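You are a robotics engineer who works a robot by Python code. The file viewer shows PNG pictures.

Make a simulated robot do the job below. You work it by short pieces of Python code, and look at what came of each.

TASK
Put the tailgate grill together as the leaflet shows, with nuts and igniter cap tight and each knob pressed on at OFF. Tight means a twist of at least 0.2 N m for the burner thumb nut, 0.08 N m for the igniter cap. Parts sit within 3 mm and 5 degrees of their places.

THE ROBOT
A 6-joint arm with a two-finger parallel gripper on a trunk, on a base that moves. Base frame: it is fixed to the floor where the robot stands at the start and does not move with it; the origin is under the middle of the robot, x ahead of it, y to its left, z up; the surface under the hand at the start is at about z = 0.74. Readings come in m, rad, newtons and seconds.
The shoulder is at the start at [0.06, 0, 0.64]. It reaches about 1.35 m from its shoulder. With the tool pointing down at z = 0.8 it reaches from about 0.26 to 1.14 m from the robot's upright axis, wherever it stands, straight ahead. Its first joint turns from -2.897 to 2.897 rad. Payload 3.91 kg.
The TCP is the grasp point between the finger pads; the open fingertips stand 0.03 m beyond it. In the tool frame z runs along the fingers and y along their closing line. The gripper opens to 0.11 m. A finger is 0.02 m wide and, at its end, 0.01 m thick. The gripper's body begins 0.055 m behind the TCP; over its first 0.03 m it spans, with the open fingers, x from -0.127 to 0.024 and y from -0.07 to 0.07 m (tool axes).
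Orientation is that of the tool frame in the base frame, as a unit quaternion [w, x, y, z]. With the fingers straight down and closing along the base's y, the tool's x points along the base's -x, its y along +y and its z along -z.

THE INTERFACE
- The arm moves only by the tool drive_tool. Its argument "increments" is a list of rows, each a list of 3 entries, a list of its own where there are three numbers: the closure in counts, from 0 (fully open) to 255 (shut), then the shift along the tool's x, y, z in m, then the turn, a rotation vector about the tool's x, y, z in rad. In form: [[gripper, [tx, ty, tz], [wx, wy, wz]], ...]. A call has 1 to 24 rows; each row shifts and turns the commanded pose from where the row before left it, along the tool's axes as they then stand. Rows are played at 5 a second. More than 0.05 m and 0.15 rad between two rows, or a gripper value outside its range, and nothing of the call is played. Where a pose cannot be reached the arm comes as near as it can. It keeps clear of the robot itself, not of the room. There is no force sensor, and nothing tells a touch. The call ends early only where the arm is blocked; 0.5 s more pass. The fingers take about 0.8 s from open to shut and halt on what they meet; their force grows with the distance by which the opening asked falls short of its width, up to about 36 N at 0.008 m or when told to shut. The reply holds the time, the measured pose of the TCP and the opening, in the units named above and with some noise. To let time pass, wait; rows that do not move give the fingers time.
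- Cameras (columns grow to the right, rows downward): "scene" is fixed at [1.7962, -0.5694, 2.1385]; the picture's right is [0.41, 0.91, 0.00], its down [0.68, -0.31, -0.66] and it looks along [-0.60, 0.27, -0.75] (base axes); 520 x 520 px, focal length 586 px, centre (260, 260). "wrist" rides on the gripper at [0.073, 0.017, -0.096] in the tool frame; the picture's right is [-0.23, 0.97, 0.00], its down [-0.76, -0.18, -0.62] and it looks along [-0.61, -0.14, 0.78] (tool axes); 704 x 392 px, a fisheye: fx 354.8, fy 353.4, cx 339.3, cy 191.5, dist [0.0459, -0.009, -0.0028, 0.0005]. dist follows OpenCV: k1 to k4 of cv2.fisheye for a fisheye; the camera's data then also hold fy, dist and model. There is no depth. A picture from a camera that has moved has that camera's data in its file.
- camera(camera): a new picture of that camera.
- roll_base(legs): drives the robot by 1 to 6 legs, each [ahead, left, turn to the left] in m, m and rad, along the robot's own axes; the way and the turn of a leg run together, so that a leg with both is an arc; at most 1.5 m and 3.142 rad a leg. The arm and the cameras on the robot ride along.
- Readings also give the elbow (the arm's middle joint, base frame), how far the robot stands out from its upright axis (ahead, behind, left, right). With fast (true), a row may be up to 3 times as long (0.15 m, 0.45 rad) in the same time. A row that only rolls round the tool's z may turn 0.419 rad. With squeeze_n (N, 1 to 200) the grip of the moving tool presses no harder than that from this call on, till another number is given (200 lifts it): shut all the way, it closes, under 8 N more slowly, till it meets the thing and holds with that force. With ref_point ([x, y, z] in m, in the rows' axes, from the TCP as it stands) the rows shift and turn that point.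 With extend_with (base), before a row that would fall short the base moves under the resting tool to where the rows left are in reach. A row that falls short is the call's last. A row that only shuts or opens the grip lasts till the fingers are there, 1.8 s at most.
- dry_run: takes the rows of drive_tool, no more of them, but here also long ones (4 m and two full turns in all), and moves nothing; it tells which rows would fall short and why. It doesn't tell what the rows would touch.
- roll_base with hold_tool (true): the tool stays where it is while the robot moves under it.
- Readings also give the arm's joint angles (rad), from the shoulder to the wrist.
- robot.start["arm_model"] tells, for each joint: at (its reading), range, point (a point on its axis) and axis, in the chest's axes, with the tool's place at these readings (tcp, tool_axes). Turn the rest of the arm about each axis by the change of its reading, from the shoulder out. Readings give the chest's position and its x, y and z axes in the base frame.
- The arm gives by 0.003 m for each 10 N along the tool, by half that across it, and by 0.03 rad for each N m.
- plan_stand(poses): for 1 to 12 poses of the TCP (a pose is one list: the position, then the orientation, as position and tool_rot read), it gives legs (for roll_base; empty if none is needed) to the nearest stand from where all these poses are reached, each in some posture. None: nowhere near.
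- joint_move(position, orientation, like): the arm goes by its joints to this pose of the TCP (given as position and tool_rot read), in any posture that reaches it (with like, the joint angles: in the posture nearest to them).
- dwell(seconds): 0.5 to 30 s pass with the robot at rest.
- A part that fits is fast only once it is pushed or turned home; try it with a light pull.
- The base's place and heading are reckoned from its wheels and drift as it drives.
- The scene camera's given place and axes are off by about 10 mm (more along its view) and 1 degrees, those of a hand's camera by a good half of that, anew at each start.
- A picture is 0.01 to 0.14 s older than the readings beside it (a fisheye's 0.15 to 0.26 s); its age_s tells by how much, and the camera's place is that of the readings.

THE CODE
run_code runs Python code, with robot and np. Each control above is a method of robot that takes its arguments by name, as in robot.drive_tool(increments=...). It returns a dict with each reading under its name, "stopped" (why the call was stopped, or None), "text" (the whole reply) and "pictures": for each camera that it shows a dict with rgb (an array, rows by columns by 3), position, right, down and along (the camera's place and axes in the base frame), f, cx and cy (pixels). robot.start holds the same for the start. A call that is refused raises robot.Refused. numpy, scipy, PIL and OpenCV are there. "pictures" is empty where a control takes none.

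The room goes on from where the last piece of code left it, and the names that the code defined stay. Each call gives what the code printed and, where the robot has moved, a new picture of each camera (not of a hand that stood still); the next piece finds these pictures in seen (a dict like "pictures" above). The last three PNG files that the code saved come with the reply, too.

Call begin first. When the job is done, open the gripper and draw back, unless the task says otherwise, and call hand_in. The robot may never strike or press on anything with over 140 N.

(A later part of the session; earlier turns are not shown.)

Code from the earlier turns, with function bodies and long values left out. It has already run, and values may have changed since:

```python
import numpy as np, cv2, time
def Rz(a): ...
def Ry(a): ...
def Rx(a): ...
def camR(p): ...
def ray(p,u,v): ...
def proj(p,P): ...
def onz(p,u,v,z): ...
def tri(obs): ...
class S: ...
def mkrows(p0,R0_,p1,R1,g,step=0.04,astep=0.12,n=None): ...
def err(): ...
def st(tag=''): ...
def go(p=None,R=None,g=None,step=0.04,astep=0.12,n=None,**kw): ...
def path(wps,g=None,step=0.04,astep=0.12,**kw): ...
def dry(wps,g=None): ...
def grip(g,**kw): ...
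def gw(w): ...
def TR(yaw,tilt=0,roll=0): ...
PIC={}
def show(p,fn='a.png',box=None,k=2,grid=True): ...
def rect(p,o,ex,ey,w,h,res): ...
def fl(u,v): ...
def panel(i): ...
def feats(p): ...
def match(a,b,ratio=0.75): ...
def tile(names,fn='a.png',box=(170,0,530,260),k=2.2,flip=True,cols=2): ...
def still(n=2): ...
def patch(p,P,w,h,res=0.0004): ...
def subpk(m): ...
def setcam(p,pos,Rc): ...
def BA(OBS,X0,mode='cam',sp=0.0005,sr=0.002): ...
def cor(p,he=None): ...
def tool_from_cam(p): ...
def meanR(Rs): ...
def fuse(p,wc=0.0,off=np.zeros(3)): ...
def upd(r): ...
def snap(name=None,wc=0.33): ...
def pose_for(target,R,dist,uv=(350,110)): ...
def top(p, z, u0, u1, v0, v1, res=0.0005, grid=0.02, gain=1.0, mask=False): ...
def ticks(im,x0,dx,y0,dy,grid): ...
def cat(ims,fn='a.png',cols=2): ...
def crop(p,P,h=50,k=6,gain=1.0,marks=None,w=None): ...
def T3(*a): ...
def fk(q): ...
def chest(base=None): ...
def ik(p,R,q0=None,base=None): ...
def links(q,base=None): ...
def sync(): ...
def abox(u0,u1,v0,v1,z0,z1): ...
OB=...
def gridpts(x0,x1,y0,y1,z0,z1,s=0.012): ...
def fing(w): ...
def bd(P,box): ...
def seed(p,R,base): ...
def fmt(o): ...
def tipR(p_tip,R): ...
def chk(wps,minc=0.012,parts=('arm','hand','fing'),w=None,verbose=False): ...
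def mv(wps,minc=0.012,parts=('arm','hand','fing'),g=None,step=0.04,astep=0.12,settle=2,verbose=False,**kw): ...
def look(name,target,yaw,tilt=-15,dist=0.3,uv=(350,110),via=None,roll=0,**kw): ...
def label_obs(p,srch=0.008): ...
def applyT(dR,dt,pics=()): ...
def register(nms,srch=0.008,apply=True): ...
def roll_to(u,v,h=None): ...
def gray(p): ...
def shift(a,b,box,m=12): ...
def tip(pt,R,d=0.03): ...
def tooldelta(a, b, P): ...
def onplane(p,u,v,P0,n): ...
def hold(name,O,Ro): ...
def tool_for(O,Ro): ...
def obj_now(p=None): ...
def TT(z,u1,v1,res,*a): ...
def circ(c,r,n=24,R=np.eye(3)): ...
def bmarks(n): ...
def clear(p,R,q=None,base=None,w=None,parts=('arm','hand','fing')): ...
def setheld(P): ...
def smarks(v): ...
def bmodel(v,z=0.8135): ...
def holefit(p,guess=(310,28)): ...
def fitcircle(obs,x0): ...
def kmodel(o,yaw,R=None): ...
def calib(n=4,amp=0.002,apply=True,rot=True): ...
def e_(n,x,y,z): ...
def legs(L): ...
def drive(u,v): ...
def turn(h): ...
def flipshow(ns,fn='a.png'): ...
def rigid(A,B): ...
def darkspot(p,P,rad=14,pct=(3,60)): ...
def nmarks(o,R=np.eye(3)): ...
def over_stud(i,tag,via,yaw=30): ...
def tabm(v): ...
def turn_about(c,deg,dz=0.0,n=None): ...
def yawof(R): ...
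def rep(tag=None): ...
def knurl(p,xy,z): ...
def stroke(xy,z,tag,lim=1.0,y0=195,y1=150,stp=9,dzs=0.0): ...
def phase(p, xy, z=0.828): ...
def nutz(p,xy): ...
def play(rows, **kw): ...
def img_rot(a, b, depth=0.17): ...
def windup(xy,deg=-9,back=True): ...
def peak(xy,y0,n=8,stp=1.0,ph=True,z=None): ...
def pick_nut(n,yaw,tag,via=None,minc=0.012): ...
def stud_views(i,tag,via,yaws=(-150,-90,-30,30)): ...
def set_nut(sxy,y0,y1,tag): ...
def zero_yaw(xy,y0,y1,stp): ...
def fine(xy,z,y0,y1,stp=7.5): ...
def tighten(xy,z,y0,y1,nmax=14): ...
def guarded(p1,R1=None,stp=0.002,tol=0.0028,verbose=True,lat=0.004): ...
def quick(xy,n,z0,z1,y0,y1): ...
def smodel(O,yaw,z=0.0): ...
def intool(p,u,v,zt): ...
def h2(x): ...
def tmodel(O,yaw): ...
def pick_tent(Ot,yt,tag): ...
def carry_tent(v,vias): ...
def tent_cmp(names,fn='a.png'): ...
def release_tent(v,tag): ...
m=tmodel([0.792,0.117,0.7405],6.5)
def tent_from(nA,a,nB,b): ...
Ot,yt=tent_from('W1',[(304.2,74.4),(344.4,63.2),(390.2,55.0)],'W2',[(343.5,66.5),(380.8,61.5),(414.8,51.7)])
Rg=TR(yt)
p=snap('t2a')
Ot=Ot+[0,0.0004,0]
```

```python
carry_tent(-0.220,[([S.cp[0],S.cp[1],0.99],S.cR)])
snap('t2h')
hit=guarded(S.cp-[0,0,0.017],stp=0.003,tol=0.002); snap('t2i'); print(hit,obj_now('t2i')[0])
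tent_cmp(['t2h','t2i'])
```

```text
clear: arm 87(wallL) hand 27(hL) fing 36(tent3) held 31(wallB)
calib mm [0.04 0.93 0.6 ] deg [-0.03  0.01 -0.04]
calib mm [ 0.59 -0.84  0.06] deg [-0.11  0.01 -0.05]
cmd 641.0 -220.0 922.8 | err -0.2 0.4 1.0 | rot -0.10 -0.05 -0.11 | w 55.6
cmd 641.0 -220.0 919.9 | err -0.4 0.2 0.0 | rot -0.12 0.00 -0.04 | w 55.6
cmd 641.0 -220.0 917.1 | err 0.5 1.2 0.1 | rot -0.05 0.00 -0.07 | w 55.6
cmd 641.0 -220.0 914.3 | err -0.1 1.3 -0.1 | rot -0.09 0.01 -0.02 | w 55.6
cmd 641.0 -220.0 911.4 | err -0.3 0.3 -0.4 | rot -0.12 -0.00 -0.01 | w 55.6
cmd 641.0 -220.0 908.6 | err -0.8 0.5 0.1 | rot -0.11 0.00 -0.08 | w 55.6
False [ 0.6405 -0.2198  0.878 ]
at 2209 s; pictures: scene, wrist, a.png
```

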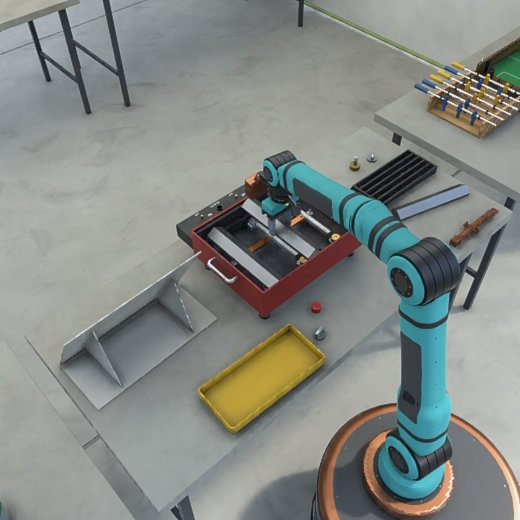

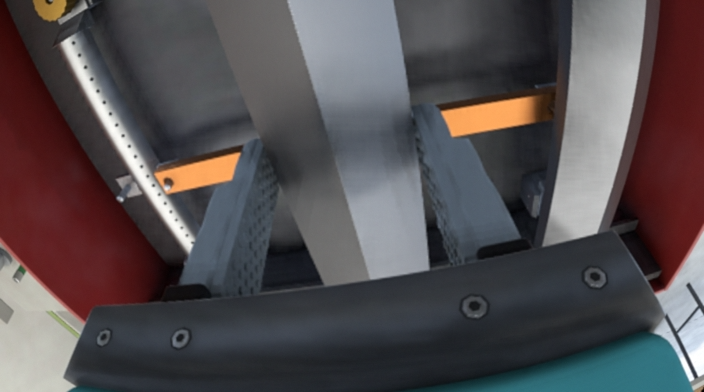

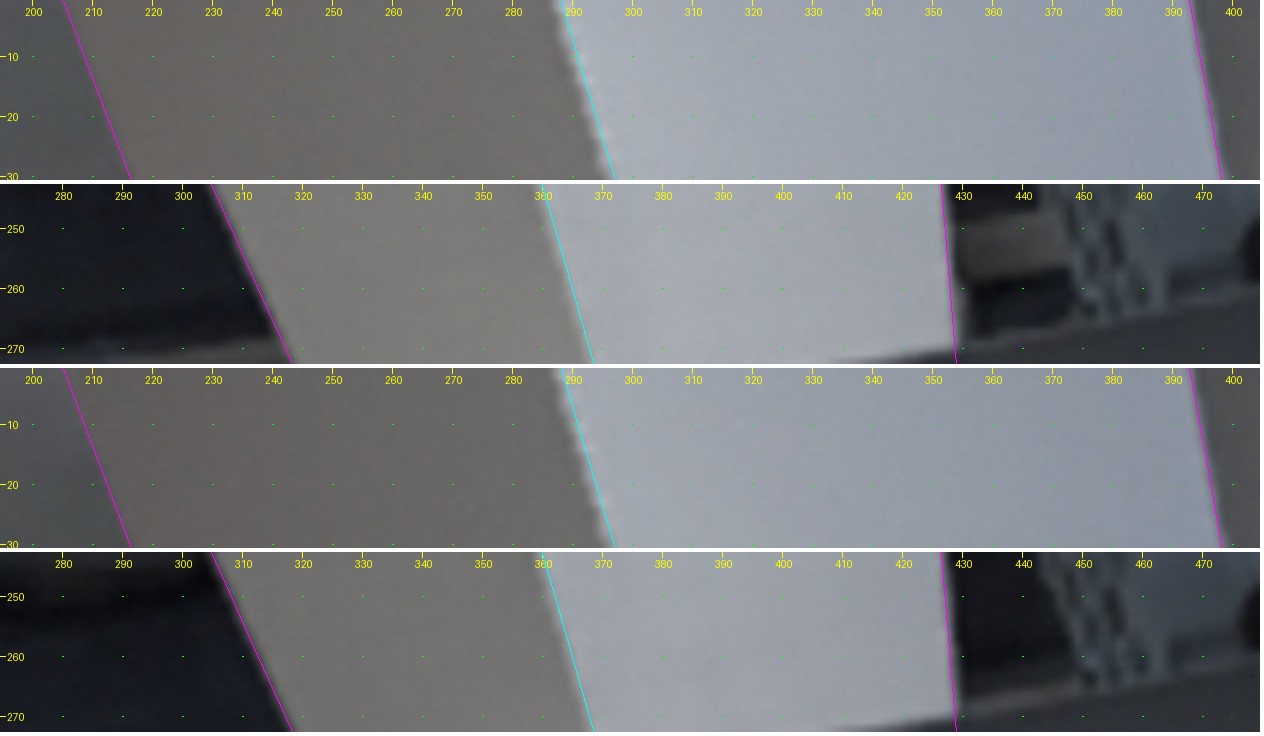

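```python
def seat_tent(v,tag):
    hit=guarded(S.cp-[0,0,0.018],stp=0.006,tol=0.002)
    hit=hit or guarded(S.cp-[0,0,0.0175],stp=0.002,tol=0.0016); snap(tag+'j'); z=obj_now(tag+'j')[0]; print(hit,z)
    tent_cmp([tag+'h',tag+'j'],'b.png')
    if z[2]<0.8455 and hit!='side': release_tent(v,tag)
seat_tent(-0.22,'t2')
```

```text
cmd 641.0 -220.0 902.6 | err -0.0 0.4 0.8 | rot -0.05 0.00 -0.04 | w 55.6
cmd 641.0 -220.0 896.6 | err -1.5 1.7 0.2 | rot -0.09 0.04 -0.03 | w 55.6
cmd 641.0 -220.0 890.6 | err -1.0 -0.3 0.8 | rot -0.10 0.03 -0.06 | w 55.6
cmd 641.0 -220.0 888.7 | err -0.8 0.7 0.1 | rot -0.11 -0.03 -0.02 | w 55.6
cmd 641.0 -220.0 886.7 | err -1.1 0.3 0.8 | rot -0.09 0.00 -0.03 | w 55.6
cmd 641.0 -220.0 884.8 | err 0.2 1.3 1.0 | rot -0.08 0.01 0.01 | w 55.6
cmd 641.0 -220.0 882.8 | err -0.7 0.7 -0.0 | rot -0.10 0.03 -0.03 | w 55.6
cmd 641.0 -220.0 880.9 | err 0.1 1.1 0.4 | rot -0.07 0.00 -0.02 | w 55.6
cmd 641.0 -220.0 878.9 | err 0.1 0.5 0.1 | rot -0.07 0.02 -0.04 | w 55.6
cmd 641.0 -220.0 877.0 | err -1.1 0.4 0.6 | rot -0.07 -0.01 -0.04 | w 55.6
cmd 641.0 -220.0 875.0 | err -1.0 1.7 1.3 | rot -0.01 0.16 0.02 | w 55.6
cmd 641.0 -220.0 873.1 | err -1.0 1.5 3.2 | rot 0.07 0.15 0.02 | w 55.6
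True [ 0.64   -0.2185  0.8456]
at 2220 s; pictures: scene, wrist, b.png
```

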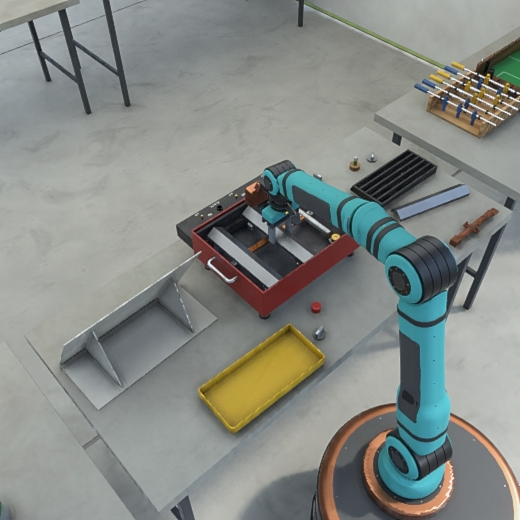

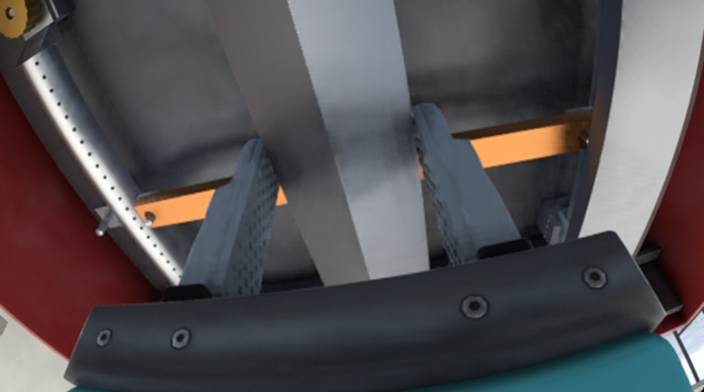

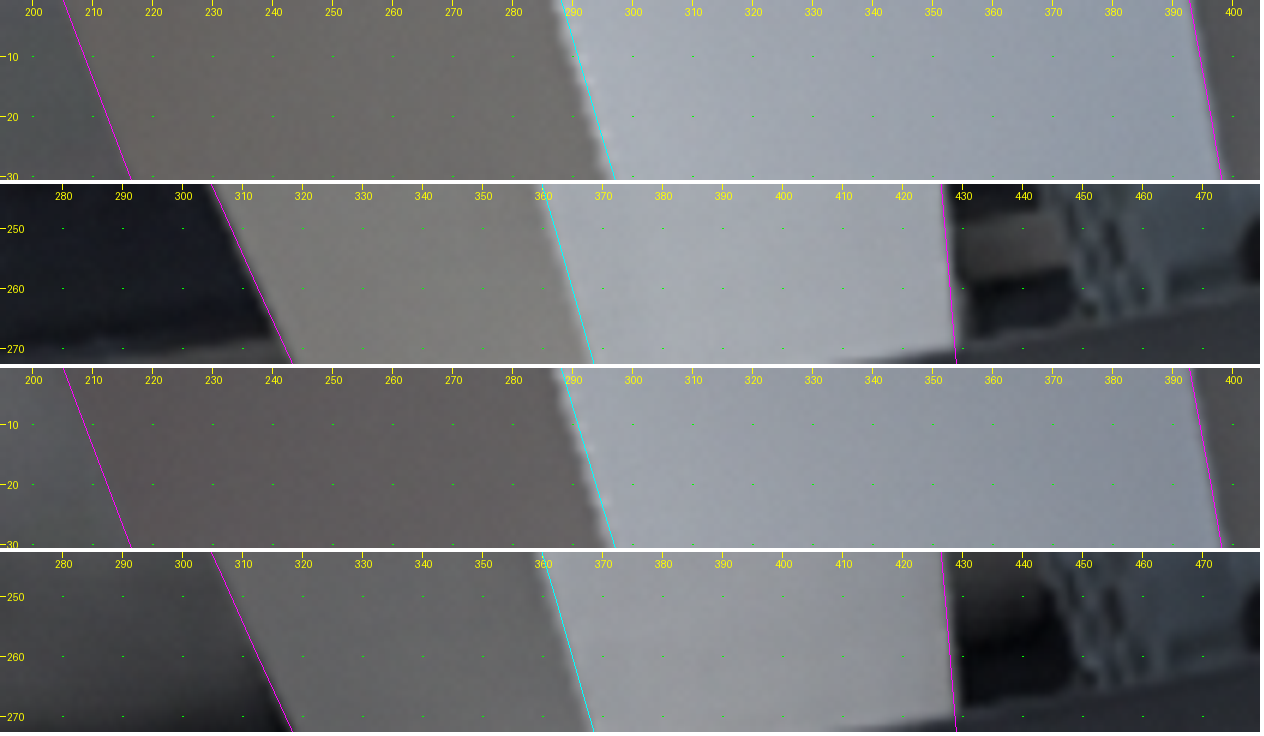

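```python
go(S.cp+[0,0,0.001]); release_tent(-0.22,'t2')
```

```text
clear: arm 115(table) hand 108(wallF) fing 46(wallF)
clear: arm 125(table) hand 73(wallF) fing 53(wallF)
at 2229 s; pictures: scene, wrist, a.png
```

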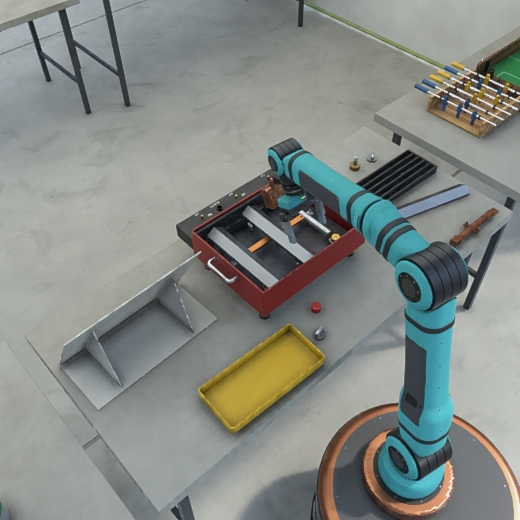

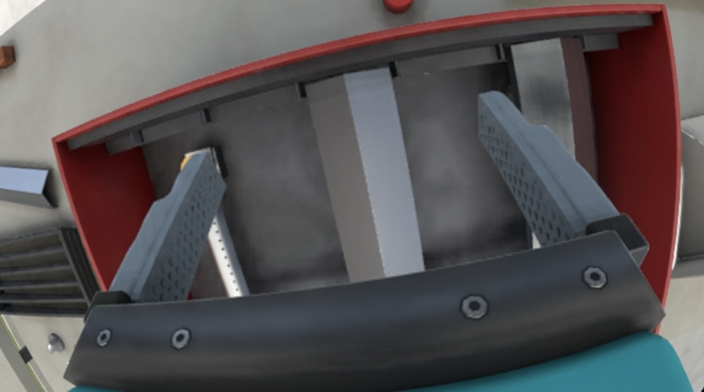

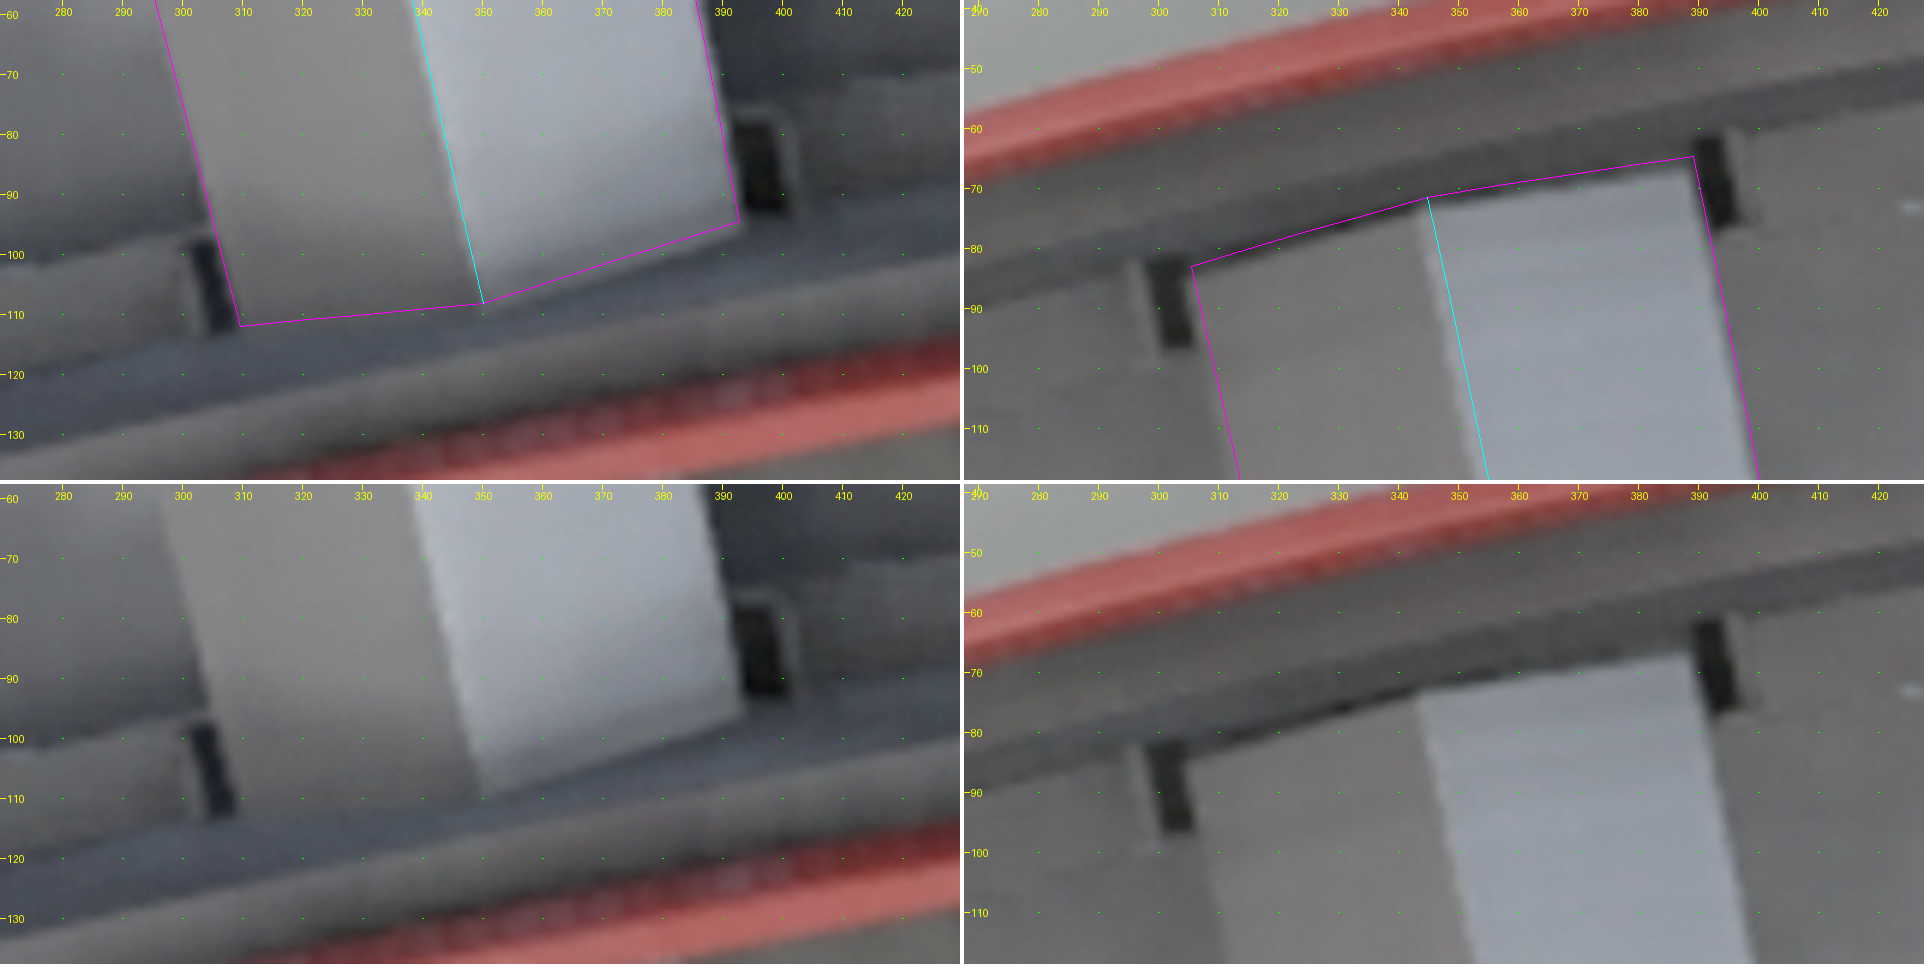

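```python
mv([([0.74,-0.15,1.02],TR(180,-15)),([0.80,0.22,0.99],TR(110,-15))])
look('W3',[0.775,0.205,0.76],100,-20,0.22,(350,70),verbose=True)
look('W4',[0.84,0.49,0.76],100,-15,0.22,(350,70),verbose=True,via=[([0.81,0.3,0.92],TR(100,-15))])
m=tmodel([0.807,0.347,0.7405],76)
cat([crop('W3',(350,70),50,6,1.2,marks=m,w=80),crop('W4',(350,70),50,6,1.2,marks=m,w=80)],'a.png',2)
```

```text
clear: arm 159(grates) hand 76(grates) fing 46(grates)
clear: arm 119(table) hand 81(tabL) fing 39(tabL)
at 2238 s; pictures: scene, wrist, a.png
```

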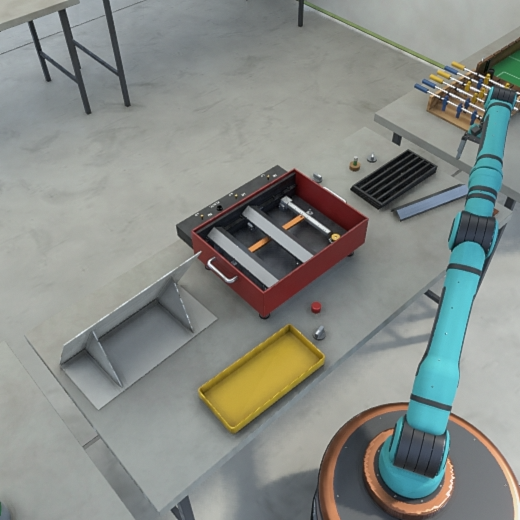

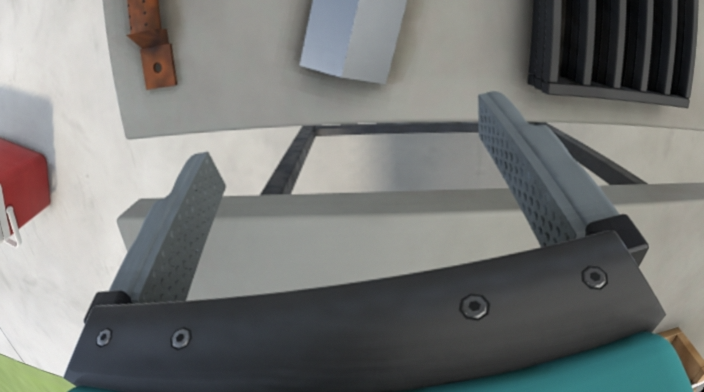

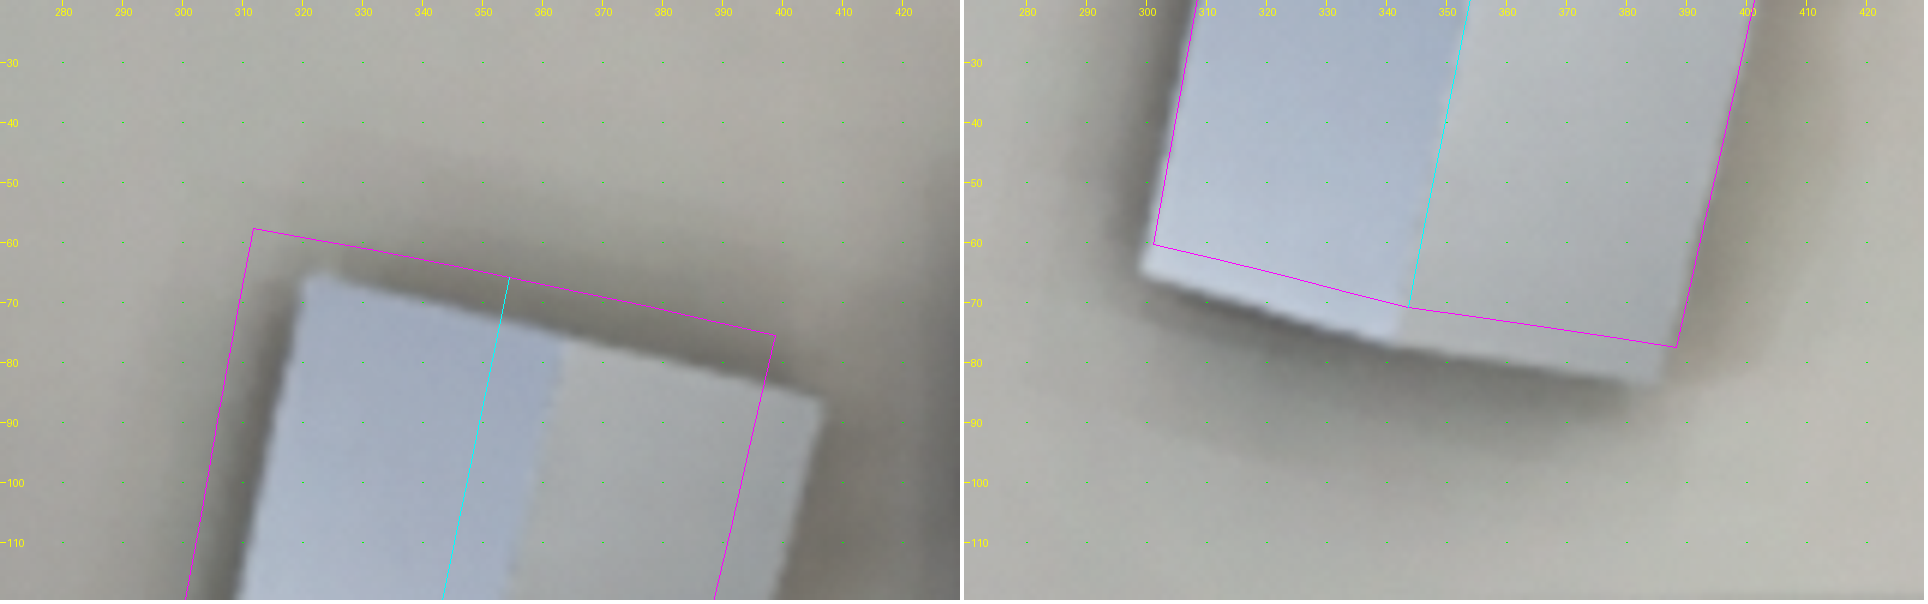

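```python
Ot,yt=tent_from('W3',[(320.5,65.0),(364.3,75.7),(406.7,86.3)],'W4',[(298.7,64.7),(341.8,77.2),(386.0,83.8)])
del OB['tent3']; del OB['tent3b']; Rg=TR(yt)
mv([([Ot[0],Ot[1],0.90],Rg)],g=gw(0.075),verbose=True)
chk([([Ot[0],Ot[1],0.7712],Rg)],0.0,('arm','hand'),None,True)
mv([([Ot[0],Ot[1],0.815],Rg)],verbose=True,minc=0.008)
calib(4); p=snap('t3a')
cat([crop(p,(350,140),140,3,marks=tmodel(Ot,yt),w=160)],'a.png',1)
```

```text
[[793.1 201.7 751.8]
 [765.7 209.4 769.2]
 [739.3 217.1 751.8]] [[871.7 486.5 751.8]
 [844.1 494.3 769.2]
 [817.3 501.4 751.8]]
[0.8052 0.3517 0.7405] 74.6159357868102 0.29527413120431106
clear: arm 135(table) hand 90(tabL) fing 51(tabL)
clear: arm 88(grates) hand 37(grates)
clear: arm 127(grates) hand 76(tabL) fing 22(grates)
calib mm [ 0.31  1.47 -0.35] deg [ 0.16  0.07 -0.03]
at 2247 s; pictures: scene, wrist, a.png
```

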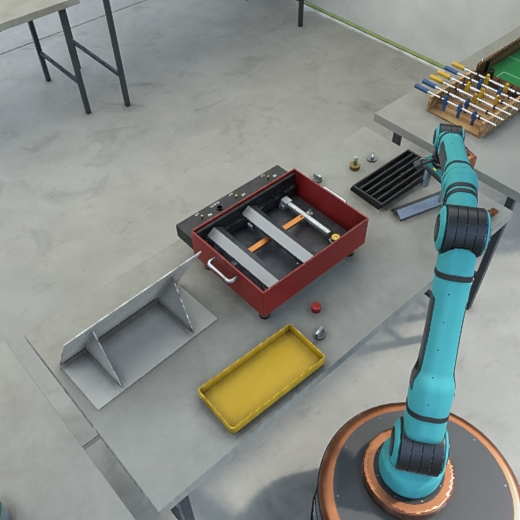

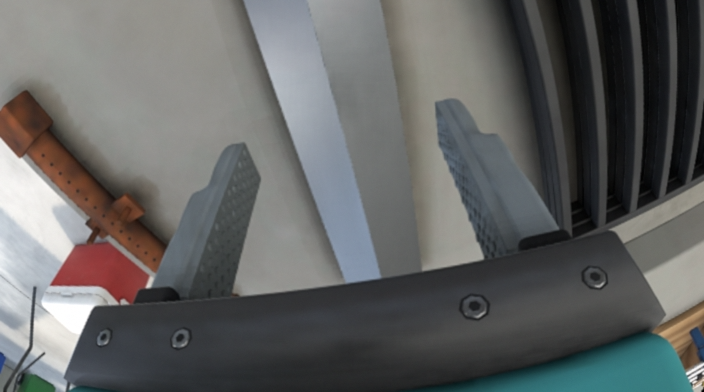

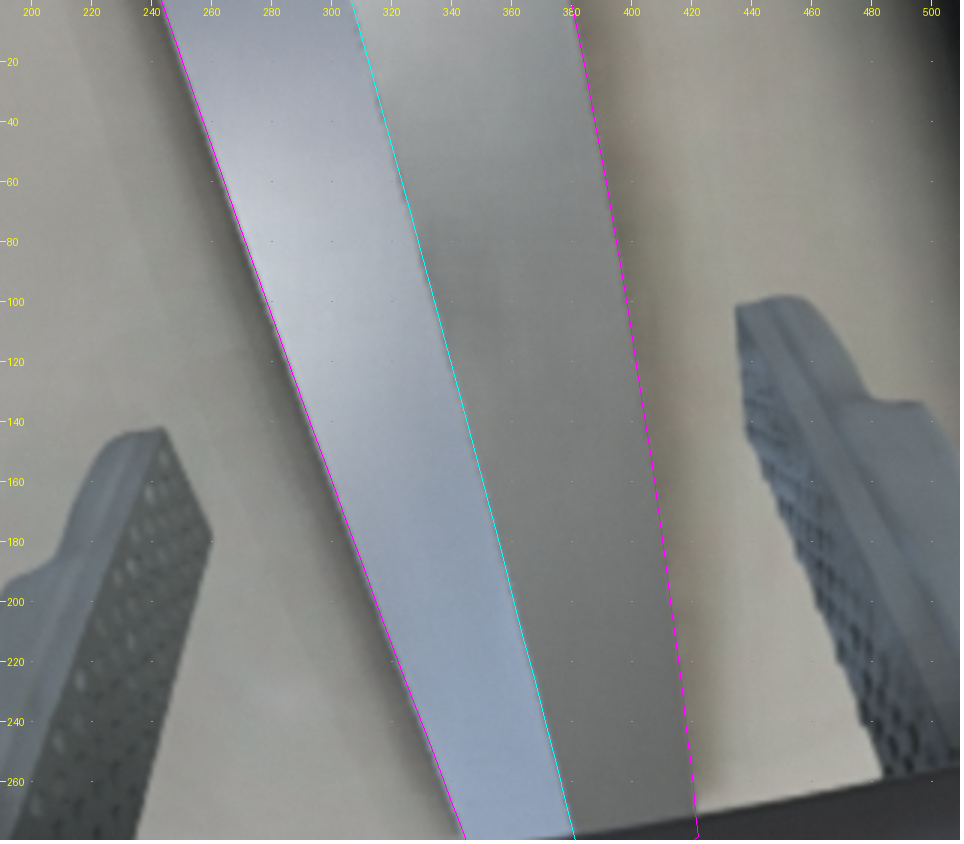

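```python
pick_tent(Ot,yt,'t3')
assert abs(S.w-0.0556)<0.002
carry_tent(-0.080,[([S.cp[0],S.cp[1],0.99],S.cR),([0.75,0.15,0.99],TR(130))])
snap('t3h')
hit=guarded(S.cp-[0,0,0.017],stp=0.003,tol=0.002); snap('t3i'); print(hit,obj_now('t3i')[0])
tent_cmp(['t3h','t3i'],'b.png')
```

```text
calib mm [-0.39 -0.37  0.03] deg [ 0.17  0.11 -0.01]
cmd 805.2 351.7 775.1 | err -0.2 -1.4 0.2 | rot 0.18 0.06 0.01 | w 75.0
cmd 805.2 351.7 771.2 | err -0.3 -0.2 0.5 | rot 0.11 0.10 -0.07 | w 75.0
False
0.0555
[ 0.0003  0.0003 -0.0001]
0.0555
clear: arm 128(grates) hand 77(tabL) fing 31(grates) held 4(grates)
Traceback (most recent call last):
  File "code151", line 4, in <module>
    carry_tent(-0.080,[([S.cp[0],S.cp[1],0.99],S.cR),([0.75,0.15,0.99],TR(130))])
    ~~~~~~~~~~^^^^^^^^^^^^^^^^^^^^^^^^^^^^^^^^^^^^^^^^^^^^^^^^^^^^^^^^^^^^^^^^^^^
  File "code138", line 8, in carry_tent
    mv(vias+[([tp[0],tp[1],0.99],Rt),(tp,Rt)],verbose=True,step=0.03,astep=0.1)
    ~~^^^^^^^^^^^^^^^^^^^^^^^^^^^^^^^^^^^^^^^^^^^^^^^^^^^^^^^^^^^^^^^^^^^^^^^^^
  File "code32", line 18, in mv
    chk(wps,minc,parts,None if g is None else max(S.w,0.11*(1-g/255)),verbose)
    ~~~^^^^^^^^^^^^^^^^^^^^^^^^^^^^^^^^^^^^^^^^^^^^^^^^^^^^^^^^^^^^^^^^^^^^^^^
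  File "code32", line 15, in chk
    if v[0]<minc: raise RuntimeError('clearance %s %s'%(k,v))
                  ^^^^^^^^^^^^^^^^^^^^^^^^^^^^^^^^^^^^^^^^^^^
RuntimeError: clearance held (np.float64(0.003922394021437459), 'grates', array([0.8052, 0.3517, 0.816 ]))
at 2258 s; pictures: scene, wrist, a.png
```

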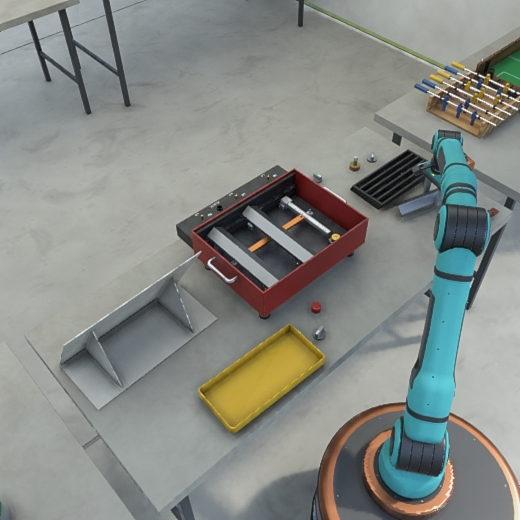

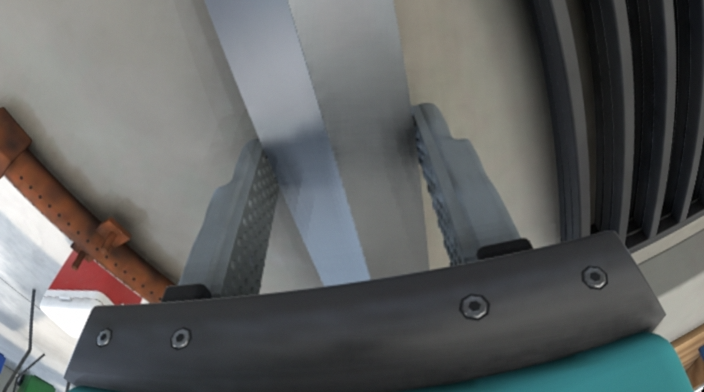

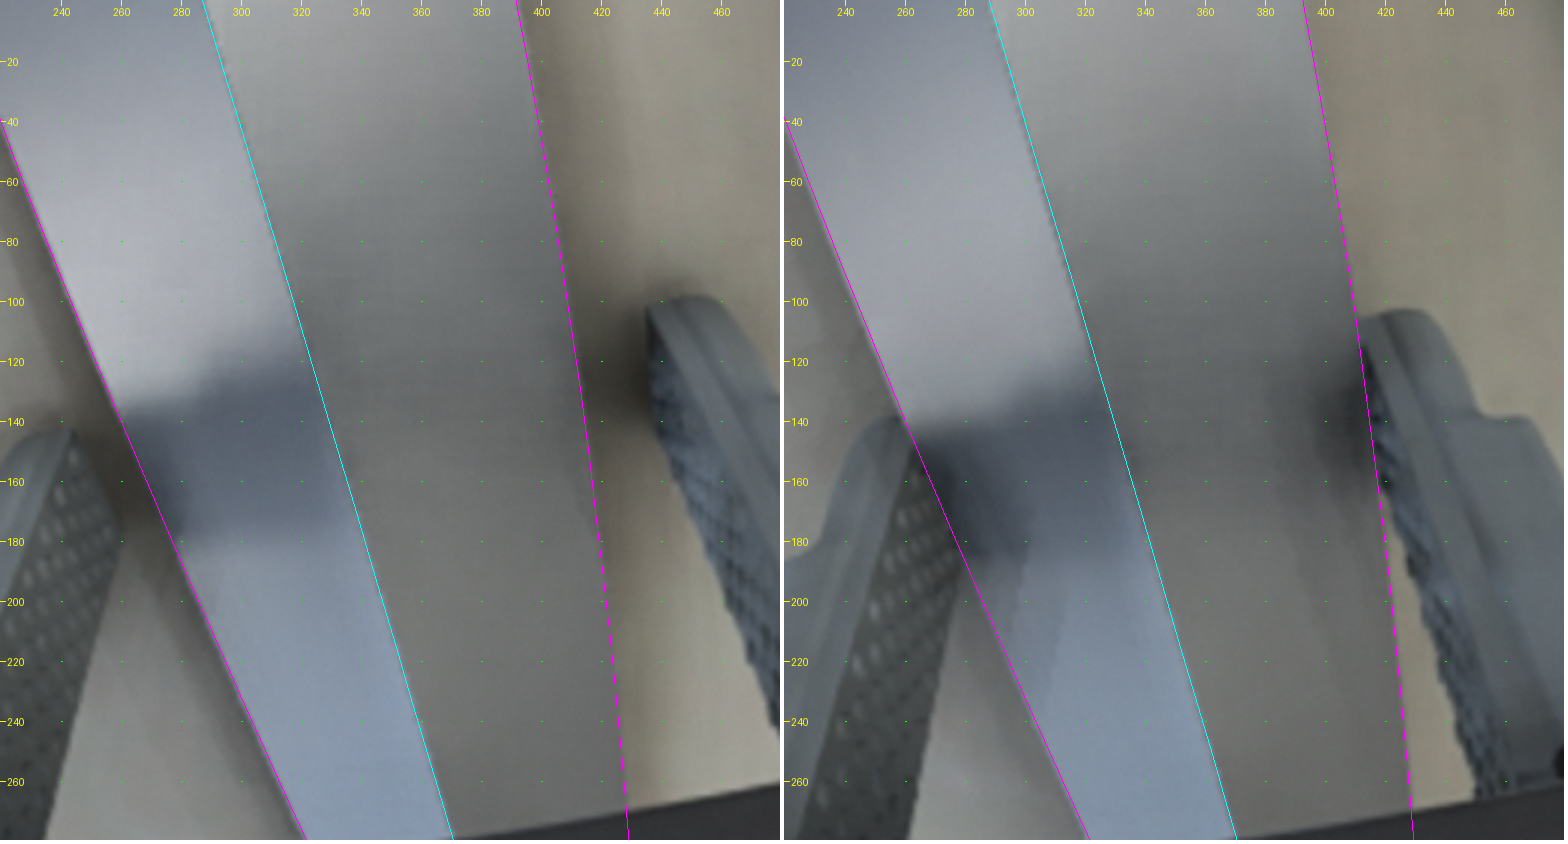

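```python
go(S.cp+[0,0,0.07],step=0.02)
carry_tent(-0.080,[([S.cp[0],S.cp[1],0.99],S.cR),([0.75,0.15,0.99],TR(130))])
snap('t3h')
hit=guarded(S.cp-[0,0,0.017],stp=0.003,tol=0.002); snap('t3i'); print(hit,obj_now('t3i')[0])
tent_cmp(['t3h','t3i'],'b.png')
```

```text
clear: arm 159(wallL) hand 109(wallF) fing 44(wallL) held 31(wallB)
calib mm [-0.41  0.71  1.38] deg [-0.29  0.23 -0.11]
calib mm [ 0.31 -0.05 -0.1 ] deg [-0.   -0.09 -0.13]
cmd 641.0 -80.1 922.9 | err -0.2 -0.9 -0.4 | rot 0.05 -0.07 -0.10 | w 55.5
cmd 641.0 -80.1 920.0 | err -0.2 -0.9 0.9 | rot 0.02 -0.06 -0.10 | w 55.5
cmd 641.0 -80.1 917.2 | err 0.7 -1.2 0.5 | rot -0.02 -0.08 -0.12 | w 55.5
cmd 641.0 -80.1 914.4 | err -0.1 -0.4 0.5 | rot 0.01 -0.12 -0.15 | w 55.5
cmd 641.0 -80.1 911.5 | err -0.6 -0.0 0.6 | rot -0.00 -0.14 -0.16 | w 55.5
cmd 641.0 -80.1 908.7 | err -0.2 -0.9 0.9 | rot -0.01 -0.16 -0.12 | w 55.5
False [ 0.641  -0.0807  0.8787]
at 2281 s; pictures: scene, wrist, b.png
```

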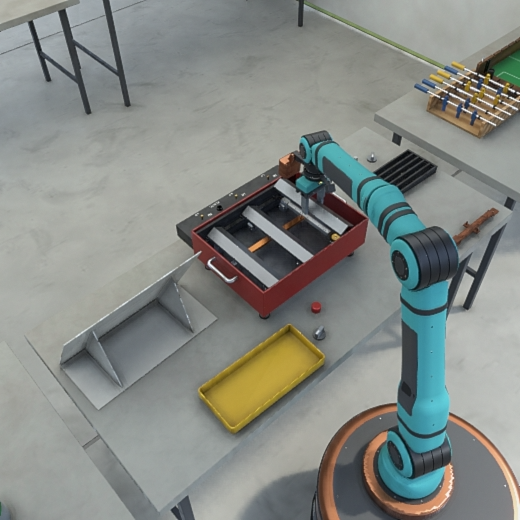

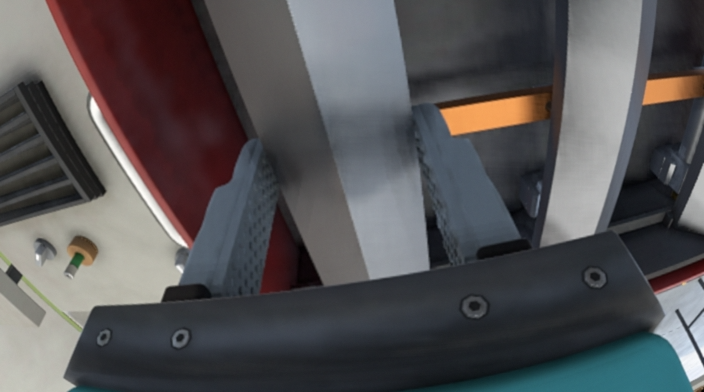

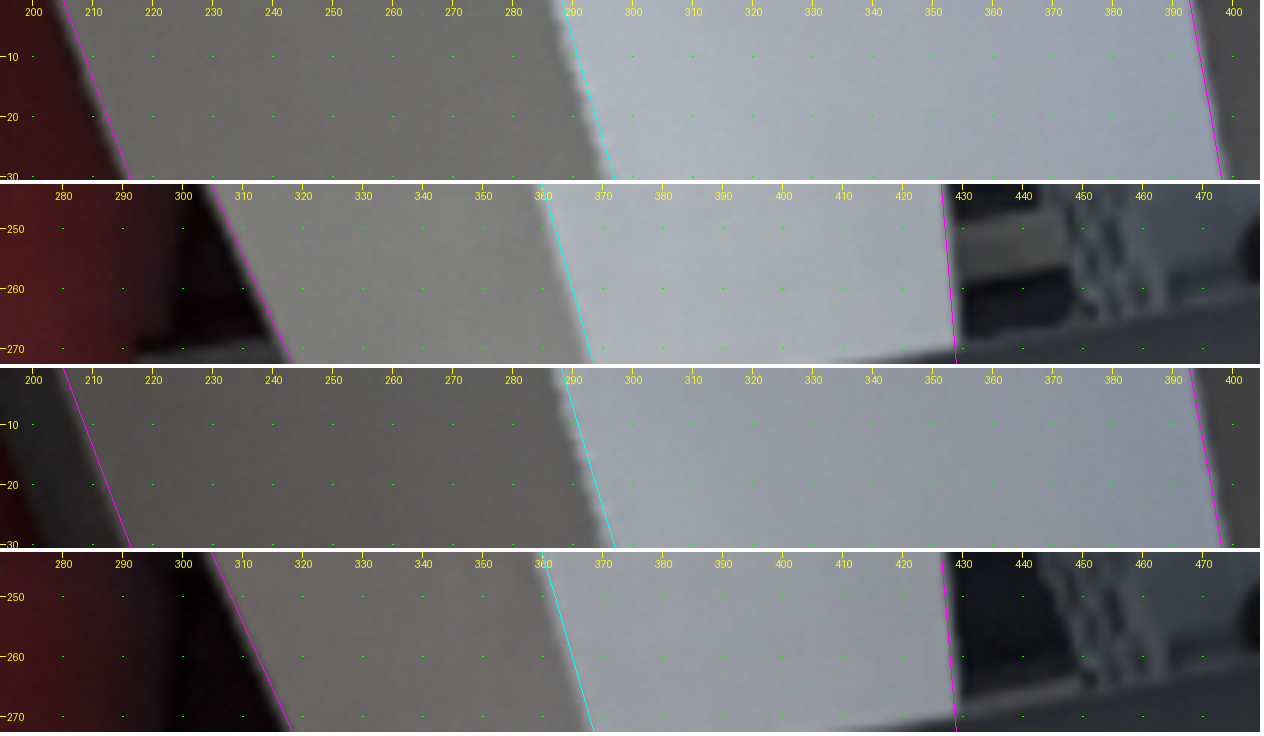

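```python
def seat_tent(v,tag):
    hit=guarded(S.cp-[0,0,0.018],stp=0.006,tol=0.0022)
    hit=hit or guarded(S.cp-[0,0,0.0165],stp=0.002,tol=0.0019); snap(tag+'j'); z=obj_now(tag+'j')[0]; print(hit,z)
    tent_cmp([tag+'h',tag+'j'],'b.png')
    if z[2]<0.8462 and hit!='side': release_tent(v,tag)
seat_tent(-0.08,'t3')
```

```text
cmd 641.0 -80.1 902.7 | err -0.1 -1.4 0.4 | rot 0.02 -0.09 -0.15 | w 55.5
cmd 641.0 -80.1 896.7 | err -0.7 -0.2 0.6 | rot -0.02 -0.14 -0.14 | w 55.5
cmd 641.0 -80.1 890.7 | err -1.4 -1.3 0.7 | rot -0.00 -0.05 -0.16 | w 55.5
cmd 641.0 -80.1 888.9 | err 0.9 -0.5 0.9 | rot -0.00 -0.04 -0.13 | w 55.5
cmd 641.0 -80.1 887.0 | err 0.2 0.3 -0.2 | rot 0.04 -0.09 -0.11 | w 55.5
cmd 641.0 -80.1 885.2 | err 1.5 -1.3 0.4 | rot 0.02 -0.15 -0.13 | w 55.5
cmd 641.0 -80.1 883.4 | err 0.2 -0.3 0.1 | rot 0.02 -0.16 -0.12 | w 55.5
cmd 641.0 -80.1 881.5 | err -0.2 -0.8 1.1 | rot 0.02 -0.14 -0.10 | w 55.5
cmd 641.0 -80.1 879.7 | err -0.2 -1.2 0.4 | rot -0.04 -0.19 -0.13 | w 55.5
cmd 641.0 -80.1 877.9 | err -0.3 -1.0 0.7 | rot -0.13 0.19 -0.00 | w 55.5
cmd 641.0 -80.1 876.0 | err -0.5 -0.6 0.8 | rot -0.06 0.35 0.00 | w 55.5
cmd 641.0 -80.1 874.2 | err -0.9 -0.9 1.1 | rot -0.01 0.24 0.00 | w 55.5
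False [ 0.6403 -0.0807  0.8443]
clear: arm 102(table) hand 108(wallF) fing 45(wallL)
clear: arm 114(table) hand 70(wallL) fing 43(wallL)
at 2299 s; pictures: scene, wrist, b.png, a.png
```

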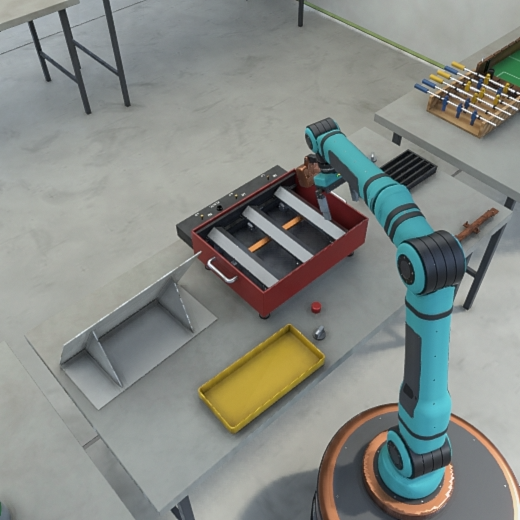

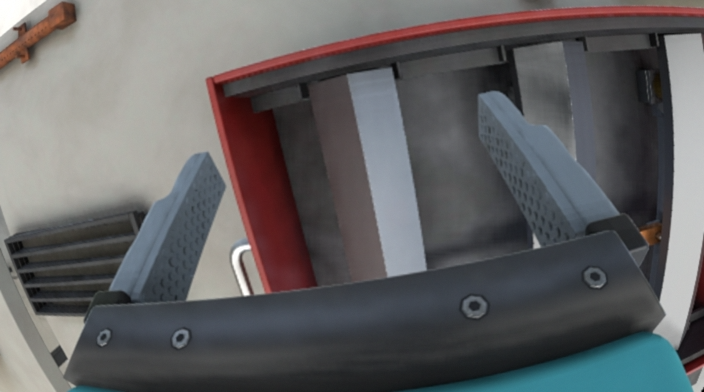

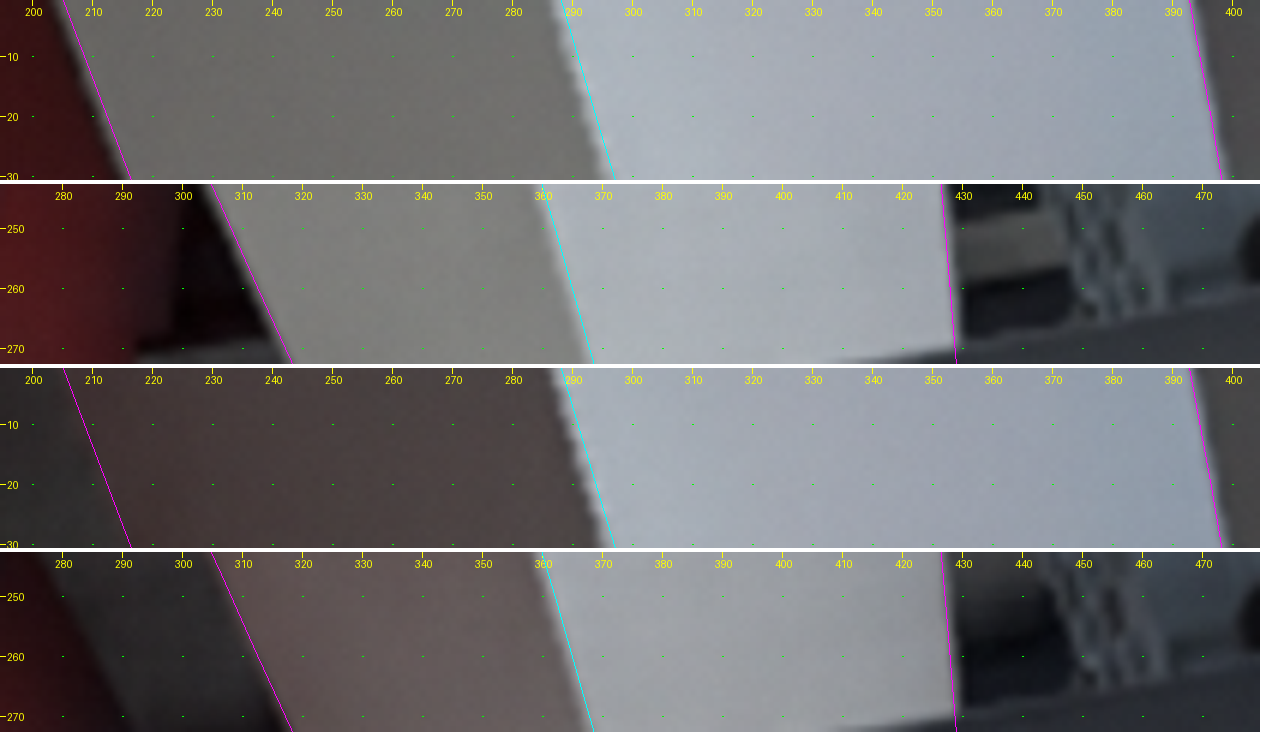

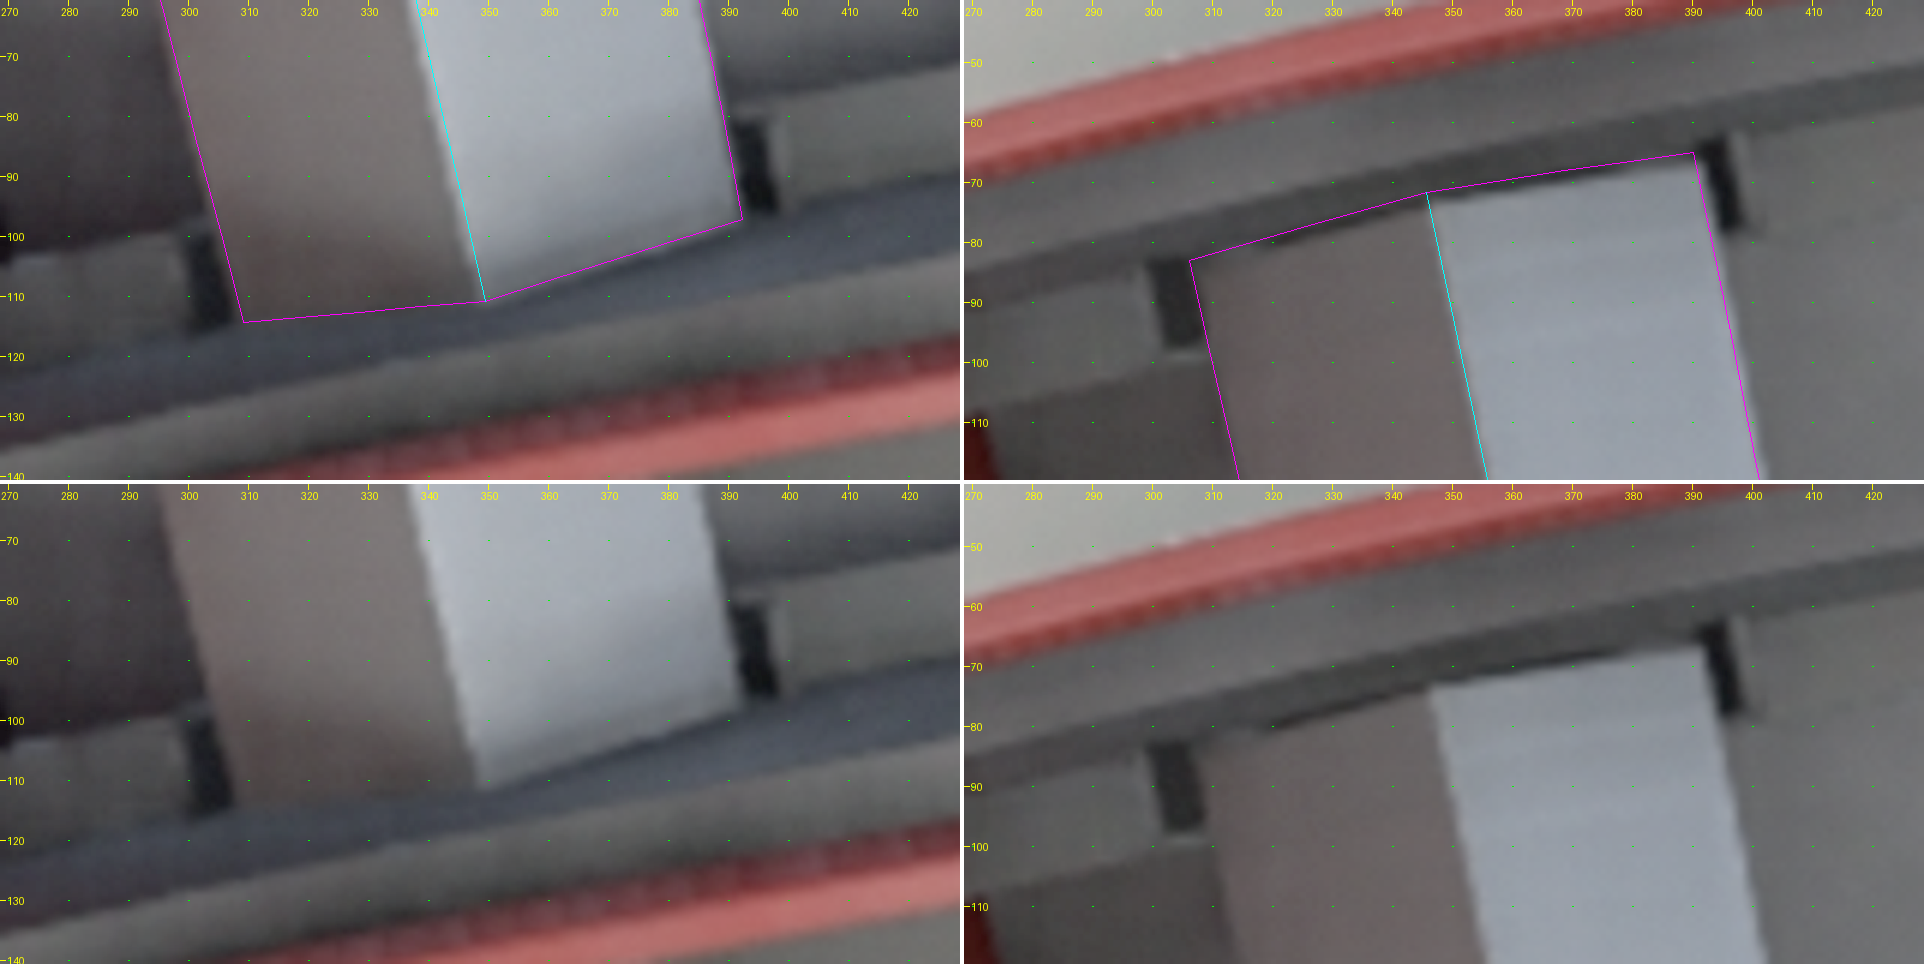

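```python
mv([([0.80,-0.25,1.06],TR(180,-10))],verbose=True)
drive(1.345,-0.08); print(S.base,S.cp)
T=[0.435,-0.22,0.8657]; RR=['R0','R1','R2','R3']
look('R0',T,180,-8,0.25,(350,70),via=[([0.7,-0.22,1.03],TR(180,-8))],verbose=True); look('R1',T,110,-12,0.25,verbose=True); look('R2',T,250,-12,0.25,verbose=True,via=[([0.45,-0.22,1.01],TR(180,-10))]); look('R3',T,310,-12,0.25,verbose=True)
register(RR,0.02); register(RR); print(S.base)
```

```text
clear: arm 177(wallL) hand 91(wallL) fing 56(wallL)
base [ 1.3428 -0.0794] -181.51367192722105 None
[ 1.3427 -0.0795 -3.168 ] [0.7657 0.0134 1.0606]
clear: arm 81(table) hand 148(wallF) fing 81(wallF)
clear: arm 81(table) hand 133(stem0) fing 70(wallF)
clear: arm 87(table) hand 132(wallF) fing 71(wallF)
clear: arm 95(table) hand 118(wallF) fing 70(wallF)
R0 7 [-0.6311 -0.8236]
R1 4 [-0.2003 -1.0709]
R2 6 [-0.6403 -0.3989]
R3 7 [-0.1146 -1.8299]
reg: yaw -0.07 deg, shift at panel [0.4109 1.0521] rms 0.45340854478231013 scale 1.0028212804055918
R0 7 [-0.185   0.2279]
R1 4 [ 0.2752 -0.022 ]
R2 6 [-0.2557  0.6537]
R3 7 [ 0.2517 -0.7735]
reg: yaw -0.00 deg, shift at panel [-0.0014 -0.0006] rms 0.4531720102901217 scale 1.002826367361175
[ 1.3434 -0.0796 -3.1693]
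at 2321 s; pictures: scene, wrist
```

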